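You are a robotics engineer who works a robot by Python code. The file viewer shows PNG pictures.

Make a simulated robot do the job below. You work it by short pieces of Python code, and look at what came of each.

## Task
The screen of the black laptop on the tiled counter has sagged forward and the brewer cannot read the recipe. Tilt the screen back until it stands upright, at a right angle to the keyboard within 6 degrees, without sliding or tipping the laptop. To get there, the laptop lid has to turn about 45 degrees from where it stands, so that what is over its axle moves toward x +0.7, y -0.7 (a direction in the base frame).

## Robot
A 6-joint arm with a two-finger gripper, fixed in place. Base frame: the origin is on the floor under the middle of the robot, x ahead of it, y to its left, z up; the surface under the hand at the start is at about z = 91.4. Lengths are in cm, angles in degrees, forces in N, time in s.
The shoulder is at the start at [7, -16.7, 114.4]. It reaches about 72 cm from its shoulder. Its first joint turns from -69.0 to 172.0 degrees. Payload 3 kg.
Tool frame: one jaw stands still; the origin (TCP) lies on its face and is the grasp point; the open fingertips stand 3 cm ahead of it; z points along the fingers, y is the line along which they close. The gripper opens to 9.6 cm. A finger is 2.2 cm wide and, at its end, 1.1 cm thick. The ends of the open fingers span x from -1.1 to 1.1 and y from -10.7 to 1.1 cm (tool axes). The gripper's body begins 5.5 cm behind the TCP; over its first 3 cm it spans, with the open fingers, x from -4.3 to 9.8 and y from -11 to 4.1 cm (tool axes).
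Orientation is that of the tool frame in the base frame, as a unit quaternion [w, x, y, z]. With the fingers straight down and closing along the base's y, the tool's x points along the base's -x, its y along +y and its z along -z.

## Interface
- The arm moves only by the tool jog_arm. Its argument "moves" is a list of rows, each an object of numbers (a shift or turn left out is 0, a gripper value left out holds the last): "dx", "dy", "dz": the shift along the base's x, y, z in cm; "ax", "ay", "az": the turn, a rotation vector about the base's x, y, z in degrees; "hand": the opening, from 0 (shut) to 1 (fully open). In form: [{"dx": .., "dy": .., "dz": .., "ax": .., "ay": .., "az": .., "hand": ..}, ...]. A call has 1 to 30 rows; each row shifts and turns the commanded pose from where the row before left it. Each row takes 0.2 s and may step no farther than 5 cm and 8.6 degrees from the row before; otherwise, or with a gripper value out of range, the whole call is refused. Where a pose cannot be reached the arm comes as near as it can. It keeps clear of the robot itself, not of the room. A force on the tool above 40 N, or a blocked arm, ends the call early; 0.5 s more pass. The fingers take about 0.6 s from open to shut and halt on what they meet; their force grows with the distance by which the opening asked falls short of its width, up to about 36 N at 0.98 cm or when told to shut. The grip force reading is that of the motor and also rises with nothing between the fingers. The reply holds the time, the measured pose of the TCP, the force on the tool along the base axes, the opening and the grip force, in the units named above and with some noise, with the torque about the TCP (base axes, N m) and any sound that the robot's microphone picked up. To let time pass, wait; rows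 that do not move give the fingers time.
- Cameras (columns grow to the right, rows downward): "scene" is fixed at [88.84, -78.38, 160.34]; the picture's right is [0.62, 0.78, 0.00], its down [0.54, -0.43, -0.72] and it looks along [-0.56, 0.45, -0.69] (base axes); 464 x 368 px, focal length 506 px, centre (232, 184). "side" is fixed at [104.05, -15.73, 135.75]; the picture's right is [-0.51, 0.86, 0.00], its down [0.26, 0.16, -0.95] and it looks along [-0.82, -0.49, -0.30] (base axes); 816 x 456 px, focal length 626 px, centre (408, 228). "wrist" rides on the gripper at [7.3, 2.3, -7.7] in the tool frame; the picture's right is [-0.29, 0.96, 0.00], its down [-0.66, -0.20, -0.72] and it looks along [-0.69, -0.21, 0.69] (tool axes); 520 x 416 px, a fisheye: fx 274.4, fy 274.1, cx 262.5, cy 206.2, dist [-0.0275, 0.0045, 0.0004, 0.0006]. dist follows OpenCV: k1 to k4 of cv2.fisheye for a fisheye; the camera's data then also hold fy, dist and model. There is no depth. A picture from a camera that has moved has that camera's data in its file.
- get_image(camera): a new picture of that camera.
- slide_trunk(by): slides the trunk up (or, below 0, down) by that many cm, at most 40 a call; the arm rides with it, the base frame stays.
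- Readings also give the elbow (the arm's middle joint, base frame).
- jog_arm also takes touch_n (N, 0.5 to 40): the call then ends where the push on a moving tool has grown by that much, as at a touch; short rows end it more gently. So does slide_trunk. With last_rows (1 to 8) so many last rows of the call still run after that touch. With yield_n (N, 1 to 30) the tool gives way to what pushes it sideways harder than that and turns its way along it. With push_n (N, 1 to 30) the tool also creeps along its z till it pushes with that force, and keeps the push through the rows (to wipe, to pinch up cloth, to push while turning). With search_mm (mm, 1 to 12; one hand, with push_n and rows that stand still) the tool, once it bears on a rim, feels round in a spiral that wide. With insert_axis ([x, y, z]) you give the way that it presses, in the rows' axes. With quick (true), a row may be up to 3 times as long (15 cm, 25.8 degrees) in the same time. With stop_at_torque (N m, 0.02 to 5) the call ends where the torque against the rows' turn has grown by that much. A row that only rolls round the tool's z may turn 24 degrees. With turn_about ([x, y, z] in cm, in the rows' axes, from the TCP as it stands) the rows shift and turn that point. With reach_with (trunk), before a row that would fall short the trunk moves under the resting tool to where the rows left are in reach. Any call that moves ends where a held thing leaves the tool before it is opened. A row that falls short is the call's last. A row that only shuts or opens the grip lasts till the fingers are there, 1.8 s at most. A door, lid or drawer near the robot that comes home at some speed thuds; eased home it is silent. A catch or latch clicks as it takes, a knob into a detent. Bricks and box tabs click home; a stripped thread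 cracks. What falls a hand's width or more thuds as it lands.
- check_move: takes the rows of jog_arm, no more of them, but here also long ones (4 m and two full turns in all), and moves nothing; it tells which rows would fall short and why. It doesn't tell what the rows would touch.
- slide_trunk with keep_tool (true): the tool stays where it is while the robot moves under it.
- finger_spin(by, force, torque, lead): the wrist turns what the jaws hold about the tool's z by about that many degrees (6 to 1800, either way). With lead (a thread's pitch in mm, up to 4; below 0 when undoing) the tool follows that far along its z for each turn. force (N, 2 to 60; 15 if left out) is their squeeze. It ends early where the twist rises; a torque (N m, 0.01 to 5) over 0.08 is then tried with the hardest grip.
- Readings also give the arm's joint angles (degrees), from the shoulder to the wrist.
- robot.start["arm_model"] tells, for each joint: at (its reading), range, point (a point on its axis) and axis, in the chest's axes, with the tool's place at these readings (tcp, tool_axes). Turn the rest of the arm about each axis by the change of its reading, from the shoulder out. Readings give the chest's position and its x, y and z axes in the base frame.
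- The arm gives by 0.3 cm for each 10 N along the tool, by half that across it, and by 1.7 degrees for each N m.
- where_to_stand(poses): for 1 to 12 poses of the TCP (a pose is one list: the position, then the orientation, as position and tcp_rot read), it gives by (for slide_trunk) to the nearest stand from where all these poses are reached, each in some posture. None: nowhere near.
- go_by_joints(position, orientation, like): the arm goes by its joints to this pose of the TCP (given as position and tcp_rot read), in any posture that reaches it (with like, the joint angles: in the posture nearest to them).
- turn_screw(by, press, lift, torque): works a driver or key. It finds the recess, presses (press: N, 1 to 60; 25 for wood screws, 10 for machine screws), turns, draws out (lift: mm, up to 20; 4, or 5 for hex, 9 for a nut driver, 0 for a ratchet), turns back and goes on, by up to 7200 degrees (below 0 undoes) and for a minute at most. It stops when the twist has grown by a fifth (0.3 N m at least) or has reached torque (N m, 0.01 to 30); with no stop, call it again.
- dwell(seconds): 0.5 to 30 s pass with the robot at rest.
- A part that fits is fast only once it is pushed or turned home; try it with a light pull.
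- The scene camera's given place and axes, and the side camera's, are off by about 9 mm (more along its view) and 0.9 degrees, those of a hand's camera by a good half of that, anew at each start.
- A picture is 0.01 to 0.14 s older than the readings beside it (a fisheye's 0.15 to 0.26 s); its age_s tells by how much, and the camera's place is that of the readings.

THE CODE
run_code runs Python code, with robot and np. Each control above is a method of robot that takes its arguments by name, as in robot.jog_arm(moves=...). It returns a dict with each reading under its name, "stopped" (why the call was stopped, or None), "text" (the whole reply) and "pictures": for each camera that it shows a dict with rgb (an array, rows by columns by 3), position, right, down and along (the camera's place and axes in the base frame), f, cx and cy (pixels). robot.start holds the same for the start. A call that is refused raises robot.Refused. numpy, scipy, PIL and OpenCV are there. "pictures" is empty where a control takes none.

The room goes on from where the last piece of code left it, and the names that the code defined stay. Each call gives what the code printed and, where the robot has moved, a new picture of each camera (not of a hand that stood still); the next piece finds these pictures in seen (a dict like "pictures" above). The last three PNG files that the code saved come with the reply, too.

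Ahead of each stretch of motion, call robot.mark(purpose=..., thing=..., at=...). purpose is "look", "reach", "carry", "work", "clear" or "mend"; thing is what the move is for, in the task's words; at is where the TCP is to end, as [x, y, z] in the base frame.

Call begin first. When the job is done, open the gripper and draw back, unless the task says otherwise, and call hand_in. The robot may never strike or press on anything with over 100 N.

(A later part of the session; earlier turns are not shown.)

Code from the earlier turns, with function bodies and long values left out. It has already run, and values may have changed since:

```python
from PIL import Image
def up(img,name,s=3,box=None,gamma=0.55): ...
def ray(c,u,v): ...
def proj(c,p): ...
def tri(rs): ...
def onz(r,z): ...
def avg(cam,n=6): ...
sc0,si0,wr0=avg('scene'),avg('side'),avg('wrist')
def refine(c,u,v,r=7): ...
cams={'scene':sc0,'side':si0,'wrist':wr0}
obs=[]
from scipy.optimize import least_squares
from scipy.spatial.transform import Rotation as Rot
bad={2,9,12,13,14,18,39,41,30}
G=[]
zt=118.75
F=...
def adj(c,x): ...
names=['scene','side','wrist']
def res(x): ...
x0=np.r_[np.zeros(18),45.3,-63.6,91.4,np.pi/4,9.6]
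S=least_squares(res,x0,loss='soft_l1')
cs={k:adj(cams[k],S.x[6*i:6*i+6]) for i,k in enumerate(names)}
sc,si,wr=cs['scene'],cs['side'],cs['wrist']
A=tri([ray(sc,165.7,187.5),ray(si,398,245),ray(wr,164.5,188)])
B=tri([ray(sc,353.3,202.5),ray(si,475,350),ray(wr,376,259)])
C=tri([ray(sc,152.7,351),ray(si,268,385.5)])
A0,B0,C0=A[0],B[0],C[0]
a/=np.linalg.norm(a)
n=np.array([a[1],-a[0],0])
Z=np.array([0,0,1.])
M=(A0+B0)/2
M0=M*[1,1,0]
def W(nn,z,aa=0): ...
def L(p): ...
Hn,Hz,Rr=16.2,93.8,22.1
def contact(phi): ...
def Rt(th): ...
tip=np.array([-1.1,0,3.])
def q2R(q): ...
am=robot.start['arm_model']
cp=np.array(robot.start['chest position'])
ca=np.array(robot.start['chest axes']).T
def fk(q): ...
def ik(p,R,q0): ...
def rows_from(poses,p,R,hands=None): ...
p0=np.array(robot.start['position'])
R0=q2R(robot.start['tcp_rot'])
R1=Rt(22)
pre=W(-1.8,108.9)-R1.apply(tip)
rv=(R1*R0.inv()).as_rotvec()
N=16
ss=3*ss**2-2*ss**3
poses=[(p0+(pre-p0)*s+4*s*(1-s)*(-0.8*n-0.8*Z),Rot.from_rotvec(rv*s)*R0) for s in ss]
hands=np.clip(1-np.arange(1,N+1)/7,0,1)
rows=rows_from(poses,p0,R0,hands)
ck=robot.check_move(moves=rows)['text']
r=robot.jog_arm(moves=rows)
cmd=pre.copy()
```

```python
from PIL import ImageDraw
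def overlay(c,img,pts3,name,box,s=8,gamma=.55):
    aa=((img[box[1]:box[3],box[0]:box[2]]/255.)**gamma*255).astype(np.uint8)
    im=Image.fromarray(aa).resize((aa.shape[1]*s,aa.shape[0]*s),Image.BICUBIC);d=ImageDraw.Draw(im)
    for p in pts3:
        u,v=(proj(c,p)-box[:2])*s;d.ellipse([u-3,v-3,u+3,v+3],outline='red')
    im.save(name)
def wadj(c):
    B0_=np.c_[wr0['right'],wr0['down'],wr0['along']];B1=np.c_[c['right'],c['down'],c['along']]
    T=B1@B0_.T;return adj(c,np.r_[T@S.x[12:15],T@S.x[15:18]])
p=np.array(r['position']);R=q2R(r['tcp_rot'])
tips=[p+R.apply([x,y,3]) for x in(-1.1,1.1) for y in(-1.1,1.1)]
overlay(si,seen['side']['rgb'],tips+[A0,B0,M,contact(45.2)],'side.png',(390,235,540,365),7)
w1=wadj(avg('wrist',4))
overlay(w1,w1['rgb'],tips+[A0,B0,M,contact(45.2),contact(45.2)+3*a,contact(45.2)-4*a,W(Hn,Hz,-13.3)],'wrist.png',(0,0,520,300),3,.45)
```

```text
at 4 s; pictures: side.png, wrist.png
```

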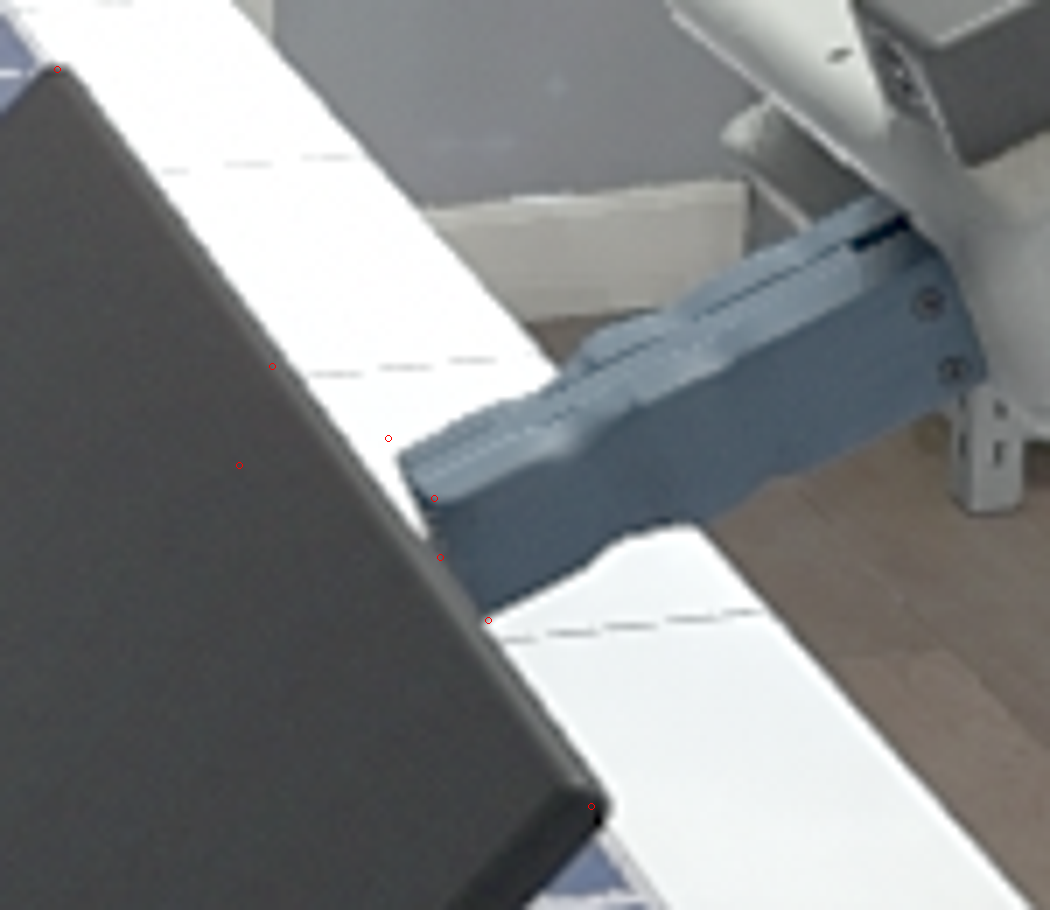

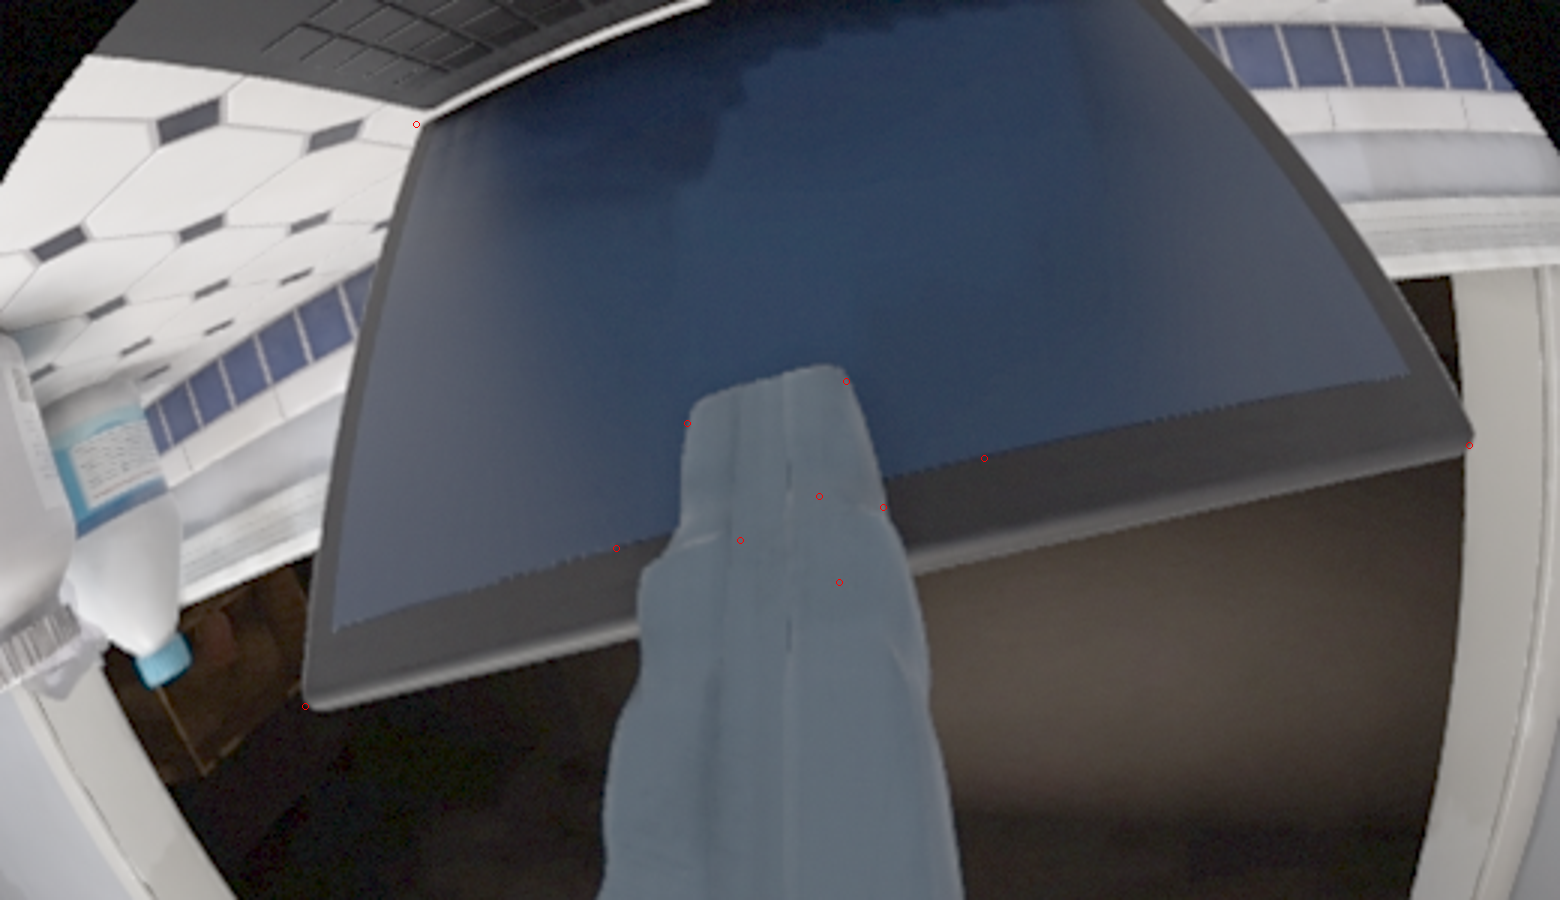

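```python
Rr=22.25
path=[W(-1.2,108.9),W(-0.6,108.95),W(-0.1,109.1),W(0.2,109.28)]+[contact(f) for f in np.linspace(45.5,60,12)]
poses=[(p-R1.apply(tip),R1) for p in path]
robot.mark(purpose='work',thing='laptop screen',at=[float(x) for x in poses[-1][0]])
r=robot.jog_arm(moves=rows_from(poses,cmd,R1),touch_n=10);print(r['text'])
if not r['stopped']: cmd=poses[-1][0].copy()
print(L(np.array(r['position'])+q2R(r['tcp_rot']).apply(tip)),L(path[-1]))
def lidpts(phi):
    Rr_=Rot.from_rotvec(a*np.radians(phi-45.2));H=W(Hn,Hz)
    return [H+Rr_.apply(p-H) for p in(A0,B0,C0)]
s1=avg('side',3);c1=avg('scene',3)
overlay(si,s1['rgb'],lidpts(60),'side.png',(240,190,540,456),4)
overlay(sc,c1['rgb'],lidpts(60),'scene.png',(130,150,390,368),4)
```

```text
time_s: 8.0
position: [53.75, -45.27, 113.26]
tcp_rot: [0.516, 0.32, 0.766, -0.211]
ft_force: [-3.6, 2.7, -0.5]
wrist_torque: [-0.01, 0.03, 0.06]
grip_width: 0.01
grip_force: 28.5
joint angles: [-22.1, 128.7, 0.0, 108.1, 36.7, -55.0, 115.4]
elbow: [15.74, -37.19, 128.6]
joints allow a turn about the tool's z of: [50.0, -280.0]
trunk travel left (down, up): [-72.2, 21.8]
chest position: [-0.08, -0.13, 114.42]
chest axes: [[1.0, -0.0001, 0.0007], [0.0001, 1.0, 0.0016], [-0.0007, -0.0016, 1.0]]
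[  4.57 113.14   0.18] [  4.9  112.97  -0.  ]
at 8 s; pictures: scene, wrist, side, side.png, scene.png
```

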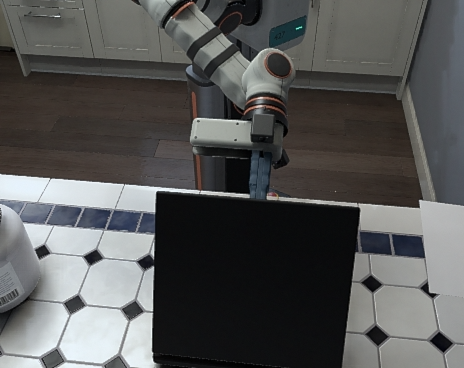

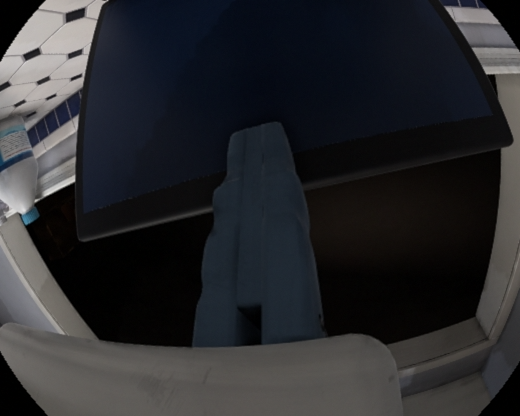

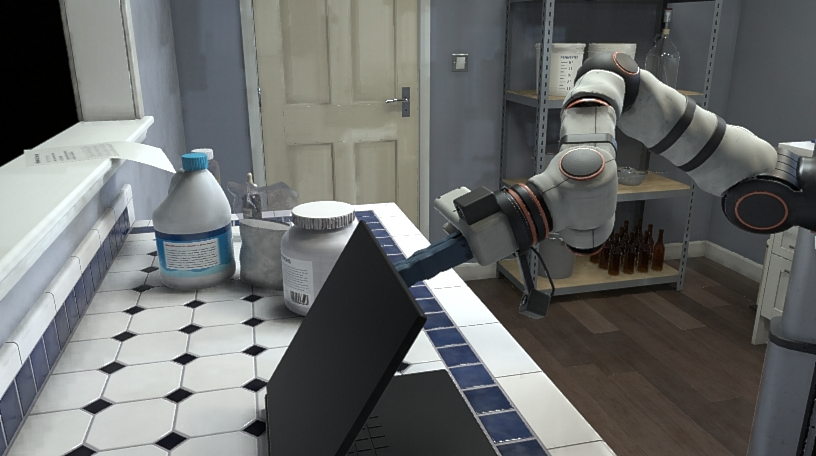

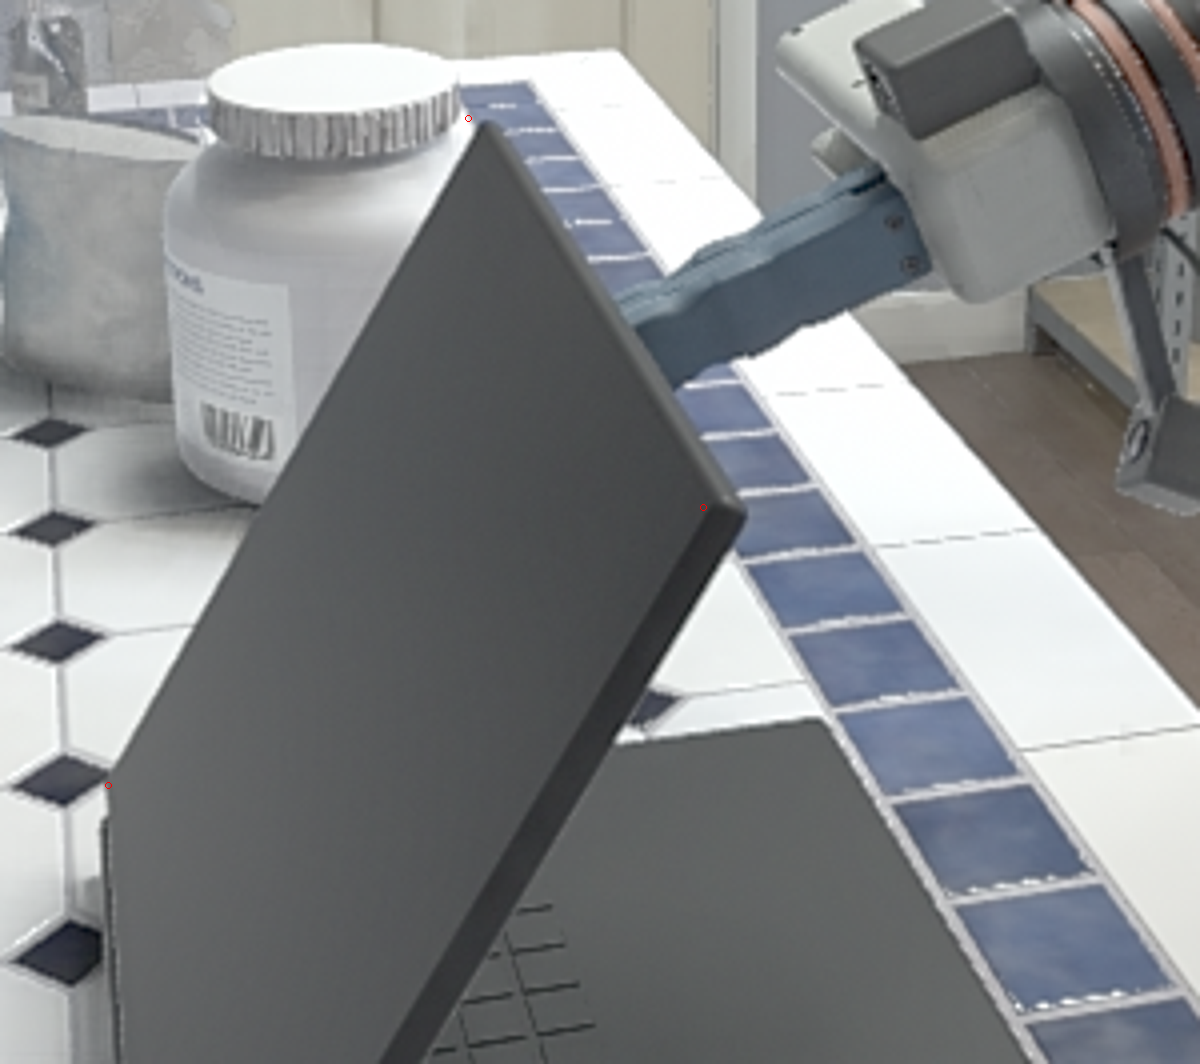

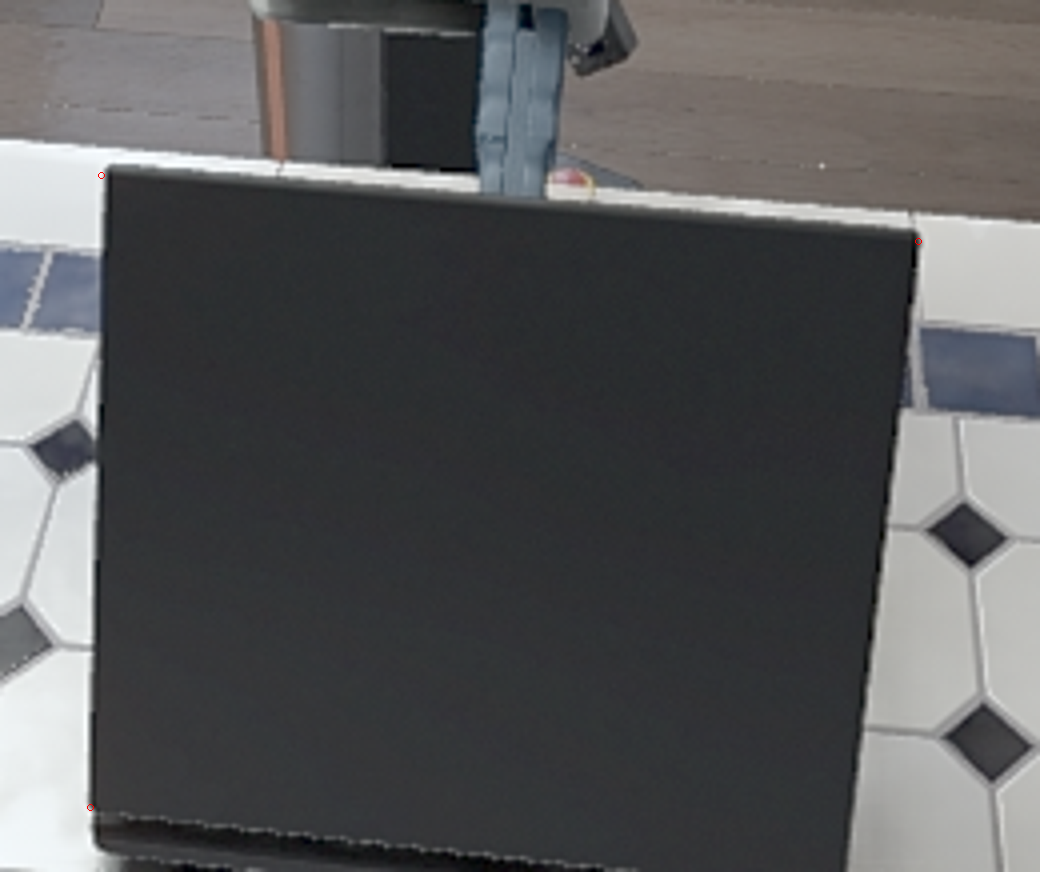

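```python
fs=np.r_[np.linspace(60,90,25)[1:],90.8,91.3]
path=[contact(f) for f in fs]
poses=[(p-R1.apply(tip),R1) for p in path]
rows=rows_from(poses,cmd,R1)
ck=robot.check_move(moves=rows)['text'];print(ck);assert 'every row' in ck
robot.mark(purpose='work',thing='laptop screen',at=[float(x) for x in poses[-1][0]])
r=robot.jog_arm(moves=rows,touch_n=7);print(r['text'])
if not r['stopped']: cmd=poses[-1][0].copy()
print(L(np.array(r['position'])+q2R(r['tcp_rot']).apply(tip)),L(path[-1]))
s2=avg('side',3);c2=avg('scene',3)
overlay(si,s2['rgb'],lidpts(90),'side.png',(220,180,520,456),4)
overlay(sc,c2['rgb'],lidpts(90),'scene.png',(110,180,400,368),4)
```

```text
every row is in reach
time_s: 13.7
position: [62.05, -53.54, 116.23]
tcp_rot: [0.516, 0.319, 0.766, -0.211]
ft_force: [-0.1, 0.1, 0.4]
wrist_torque: [0.03, 0.02, 0.02]
grip_width: 0.01
grip_force: 28.8
joint angles: [-44.7, 142.8, 0.0, 67.1, 61.1, -27.5, 103.1]
elbow: [23.39, -32.35, 127.43]
joints allow a turn about the tool's z of: [70.0, -270.0]
trunk travel left (down, up): [-72.2, 21.8]
chest position: [0.06, -0.25, 114.48]
chest axes: [[1.0, 0.0001, -0.0006], [-0.0001, 1.0, 0.0021], [0.0006, -0.0021, 1.0]]
[ 16.29 116.11   0.16] [ 16.5  116.05  -0.  ]
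at 14 s; pictures: scene, wrist, side, side.png, scene.png
```

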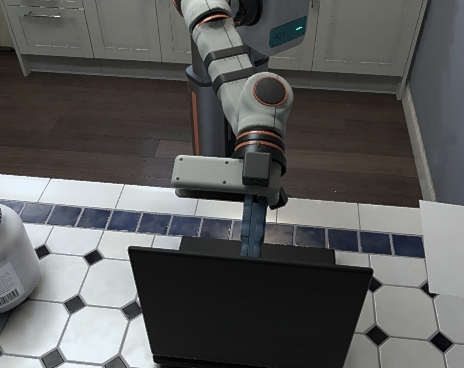

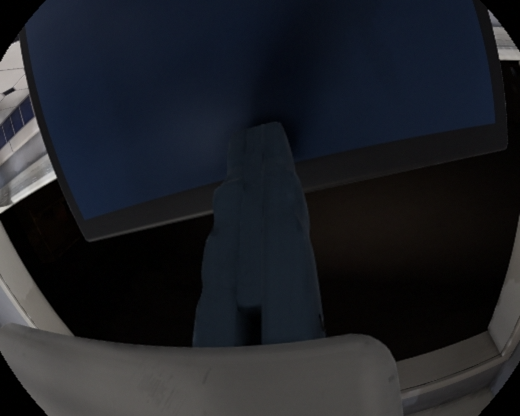

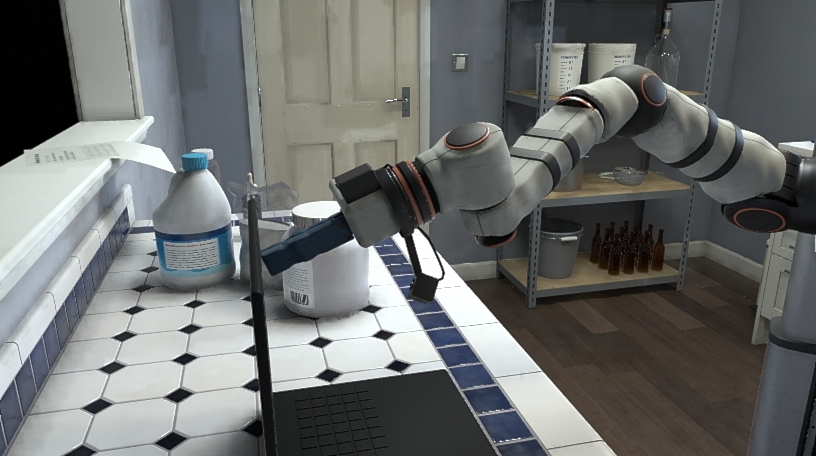

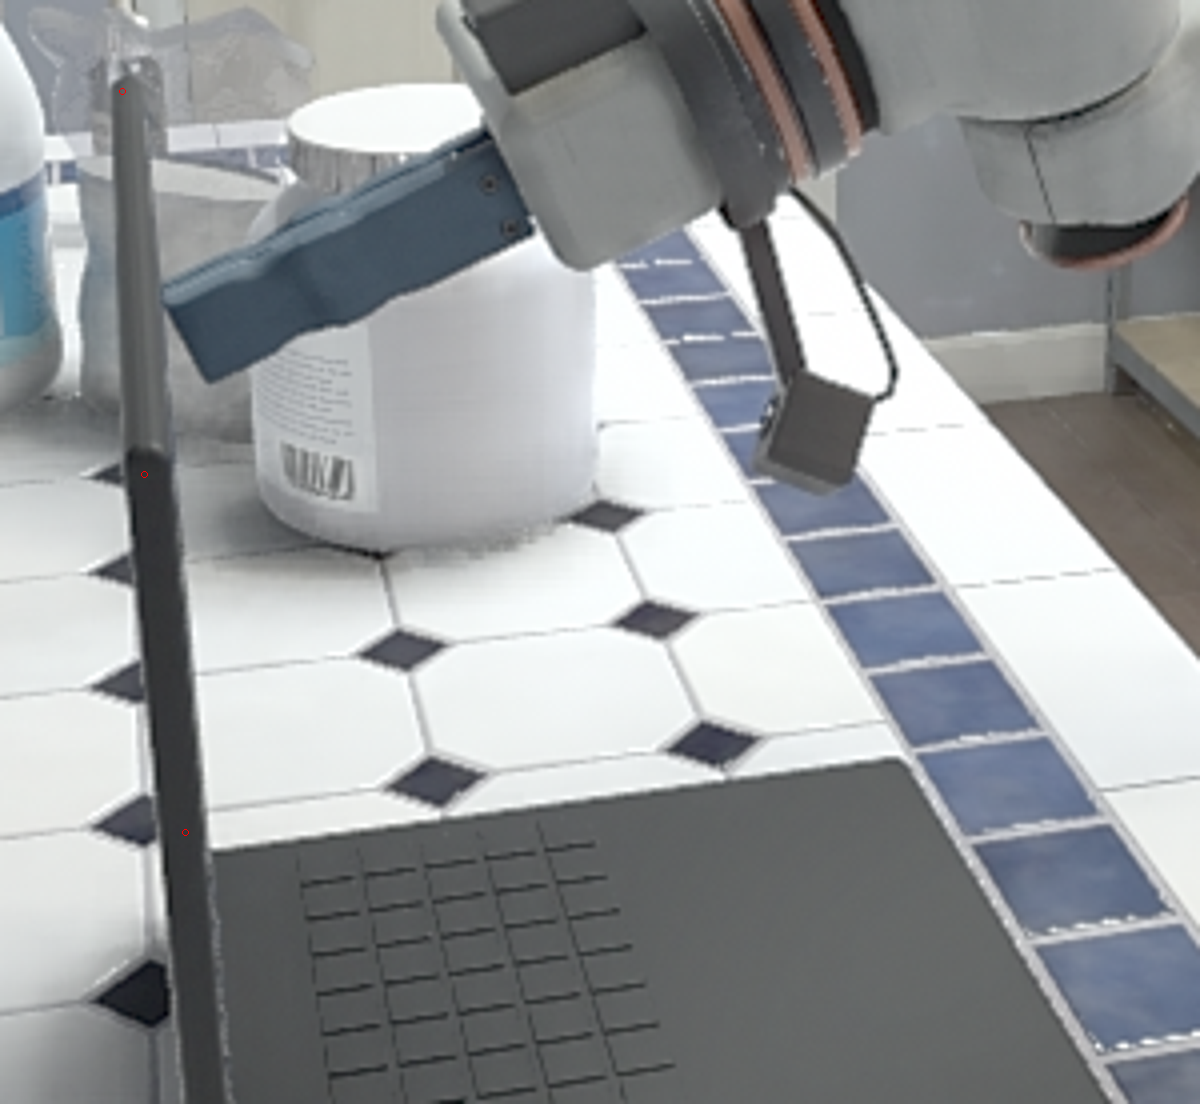

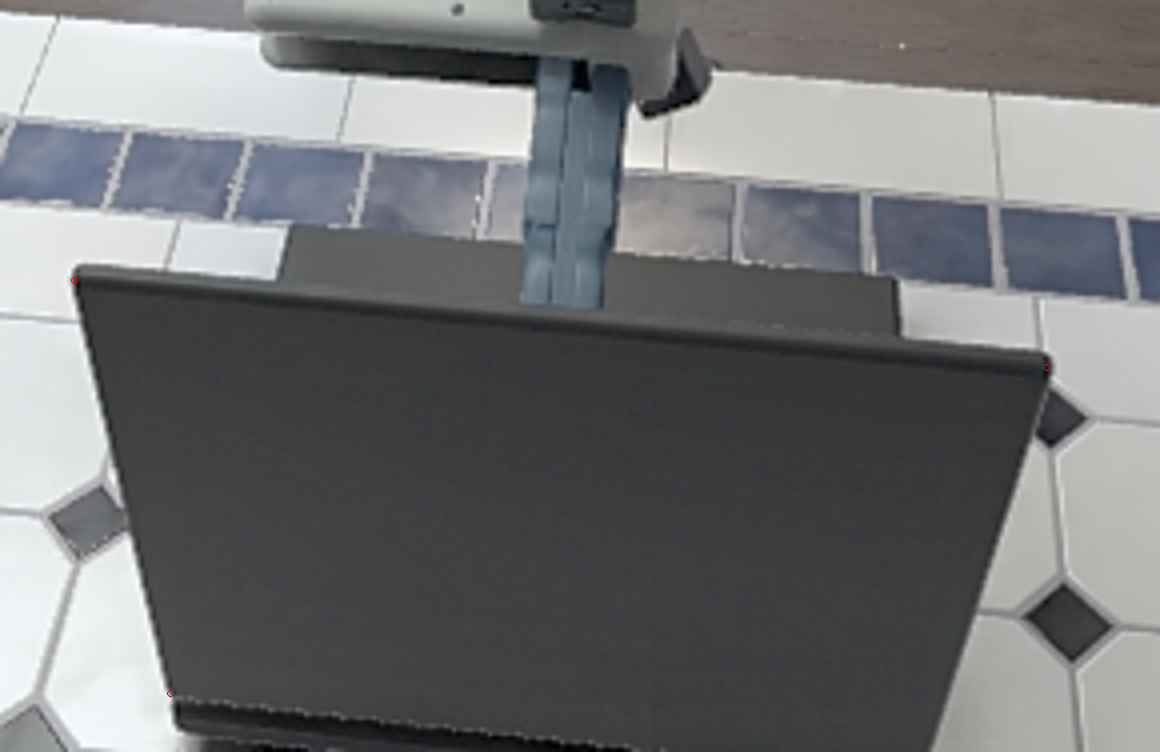

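```python
def ona(c,u,v,aa):
    o,d=ray(c,u,v);t=(aa-(o-M0)@a)/(d@a);return L(o+t*d)
t_=ona(si,220+149/4,180+470/4,13.3);b_=ona(si,220+206/4,180+1100/4,13.3)
k0=ona(si,220+215/4,180+851/4,-13.3);k1=ona(si,220+900/4,180+758/4,-13.3)
lid=np.degrees(np.arctan2(t_[1]-b_[1],-(t_[0]-b_[0])));kb=np.degrees(np.arctan2(k1[1]-k0[1],-(k1[0]-k0[0])))
print(t_,b_,k0,k1,'lid',lid,'keyboard',kb)
assert abs(lid-kb-90)<3
end=cmd-12*n+2*Z;N=9
ss=np.arange(1,N+1)/N;ss=3*ss**2-2*ss**3
poses=[(cmd+(end-cmd)*s,R1) for s in ss]
rows=rows_from(poses,cmd,R1,np.clip((np.arange(1,N+1)-2)/5,0,1))
ck=robot.check_move(moves=rows)['text'];print(ck);assert 'every row' in ck
robot.mark(purpose='clear',thing='laptop screen',at=[float(x) for x in end])
r=robot.jog_arm(moves=rows);print(r['text']);cmd=end
import time;time.sleep(2)
s3=avg('side',4);c3=avg('scene',4)
overlay(si,s3['rgb'],lidpts(90),'side.png',(220,180,520,456),4)
overlay(sc,c3['rgb'],lidpts(90),'scene.png',(110,180,400,368),4)
```

```text
[ 16.6  117.36  13.3 ] [ 16.55 104.01  13.3 ] [ 15.88  93.1  -13.3 ] [ -6.1   93.03 -13.3 ] lid 90.23975606277016 keyboard -0.1874437908224143
every row is in reach
time_s: 16.0
position: [53.49, -45.15, 118.19]
tcp_rot: [0.517, 0.318, 0.766, -0.212]
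ft_force: [-0.5, -0.4, -0.6]
wrist_torque: [0.02, 0.01, 0.02]
grip_width: 9.57
grip_force: 0.1
joint angles: [-15.7, 132.6, 0.0, 107.6, 45.8, -53.8, 108.4]
elbow: [14.31, -35.89, 131.06]
joints allow a turn about the tool's z of: [60.0, -280.0]
trunk travel left (down, up): [-72.2, 21.8]
chest position: [0.05, -0.3, 114.48]
chest axes: [[1.0, 0.0, -0.0005], [0.0, 1.0, 0.0025], [0.0005, -0.0025, 1.0]]
at 16 s; pictures: scene, wrist, side, side.png, scene.png
```

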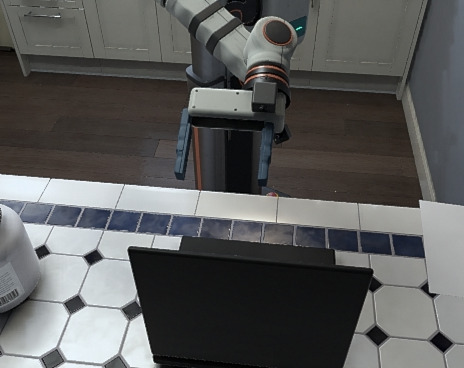

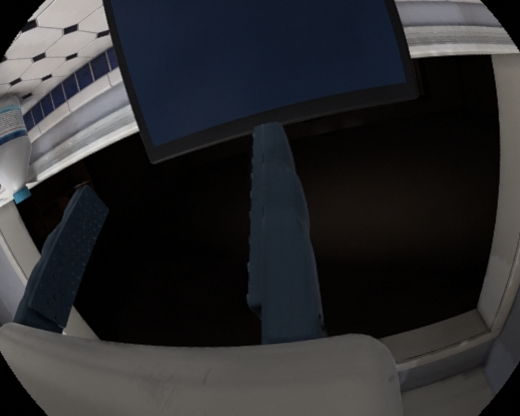

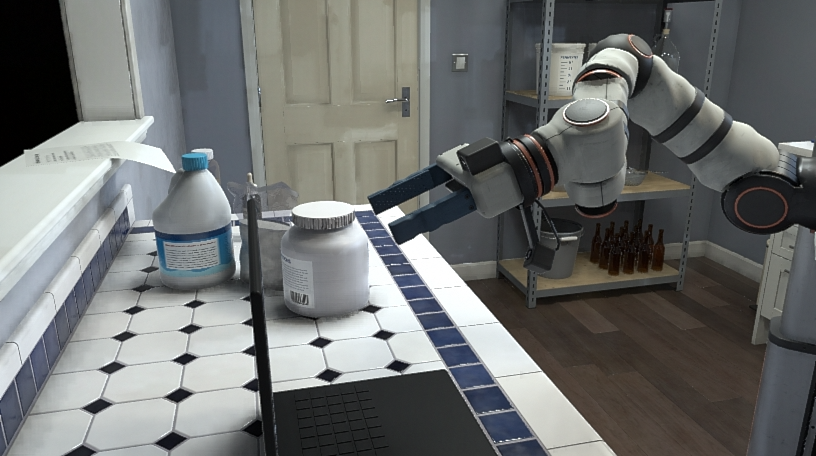

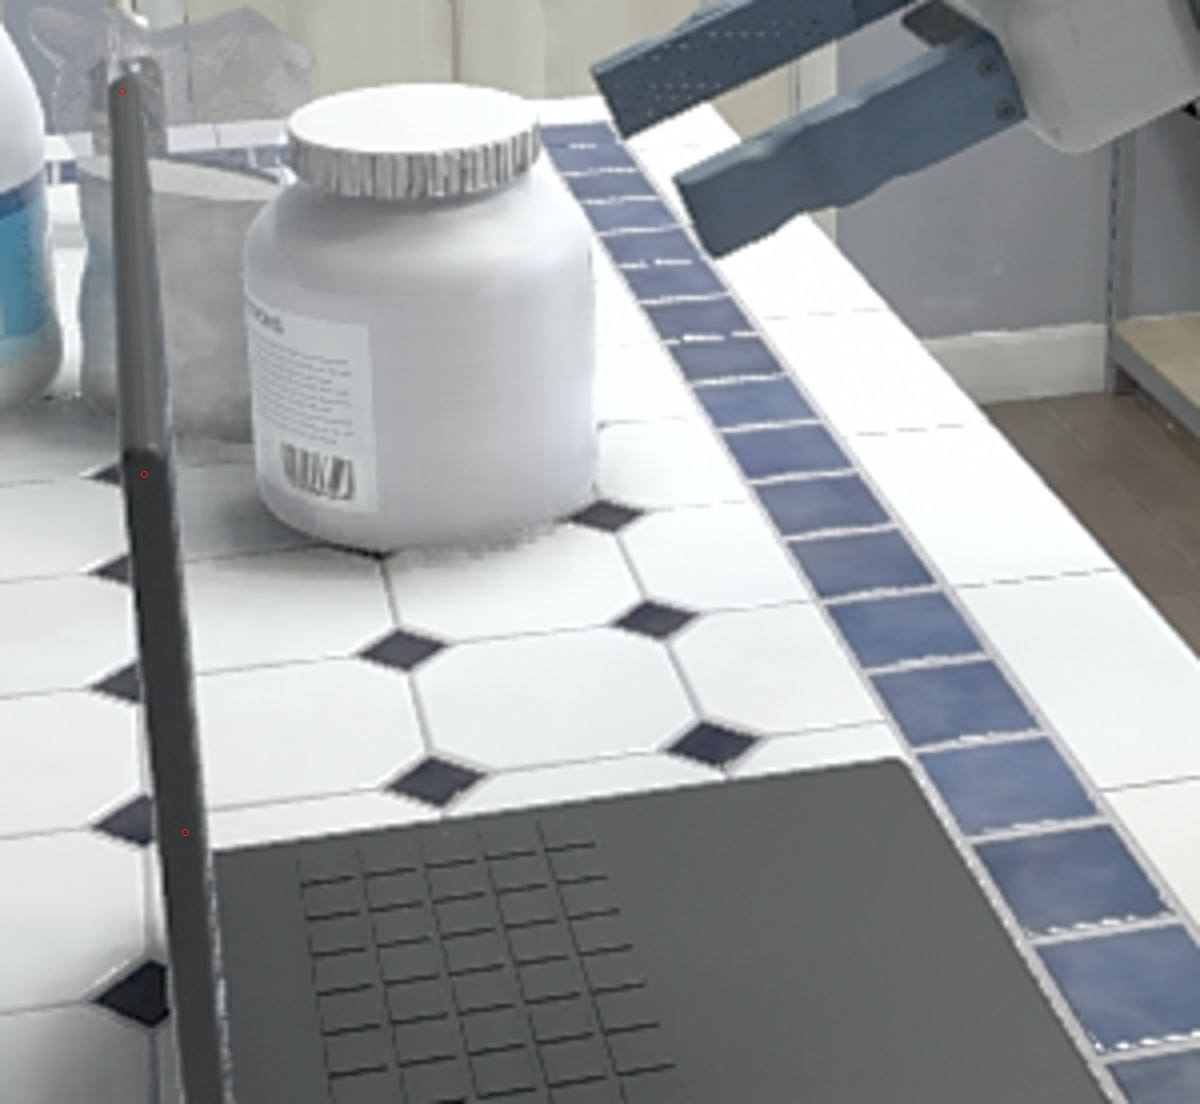

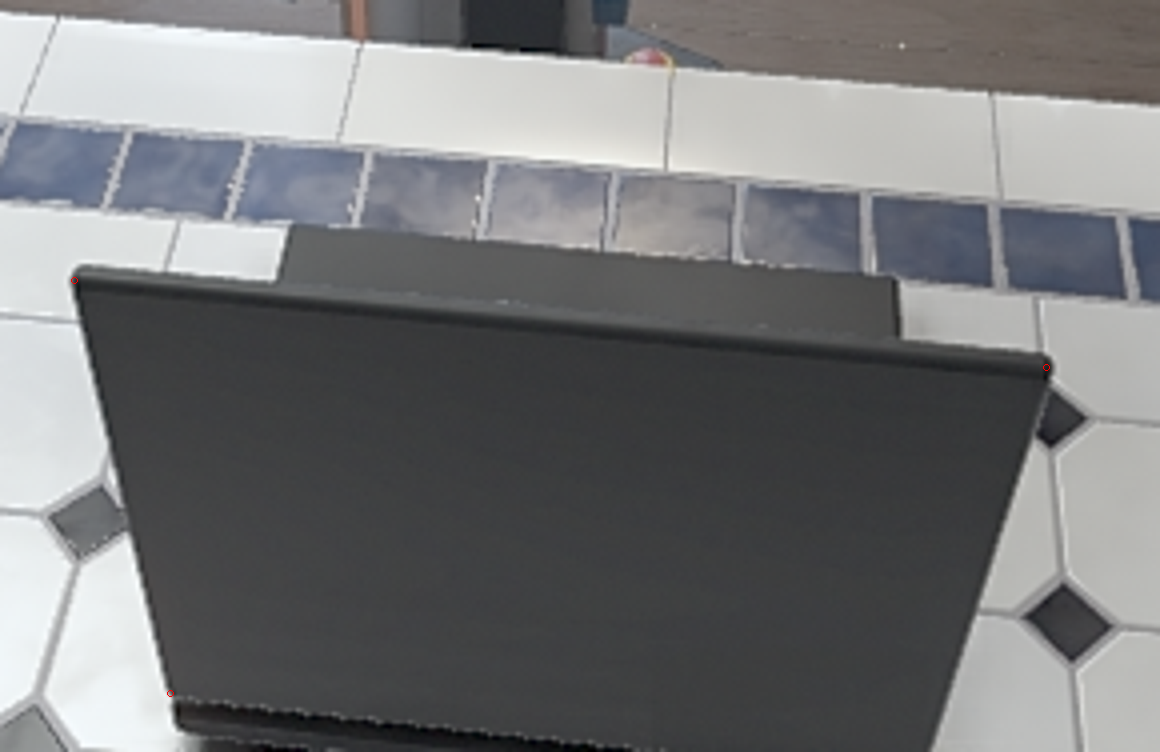

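Request:
hand_in()

```text
Handed in.
```

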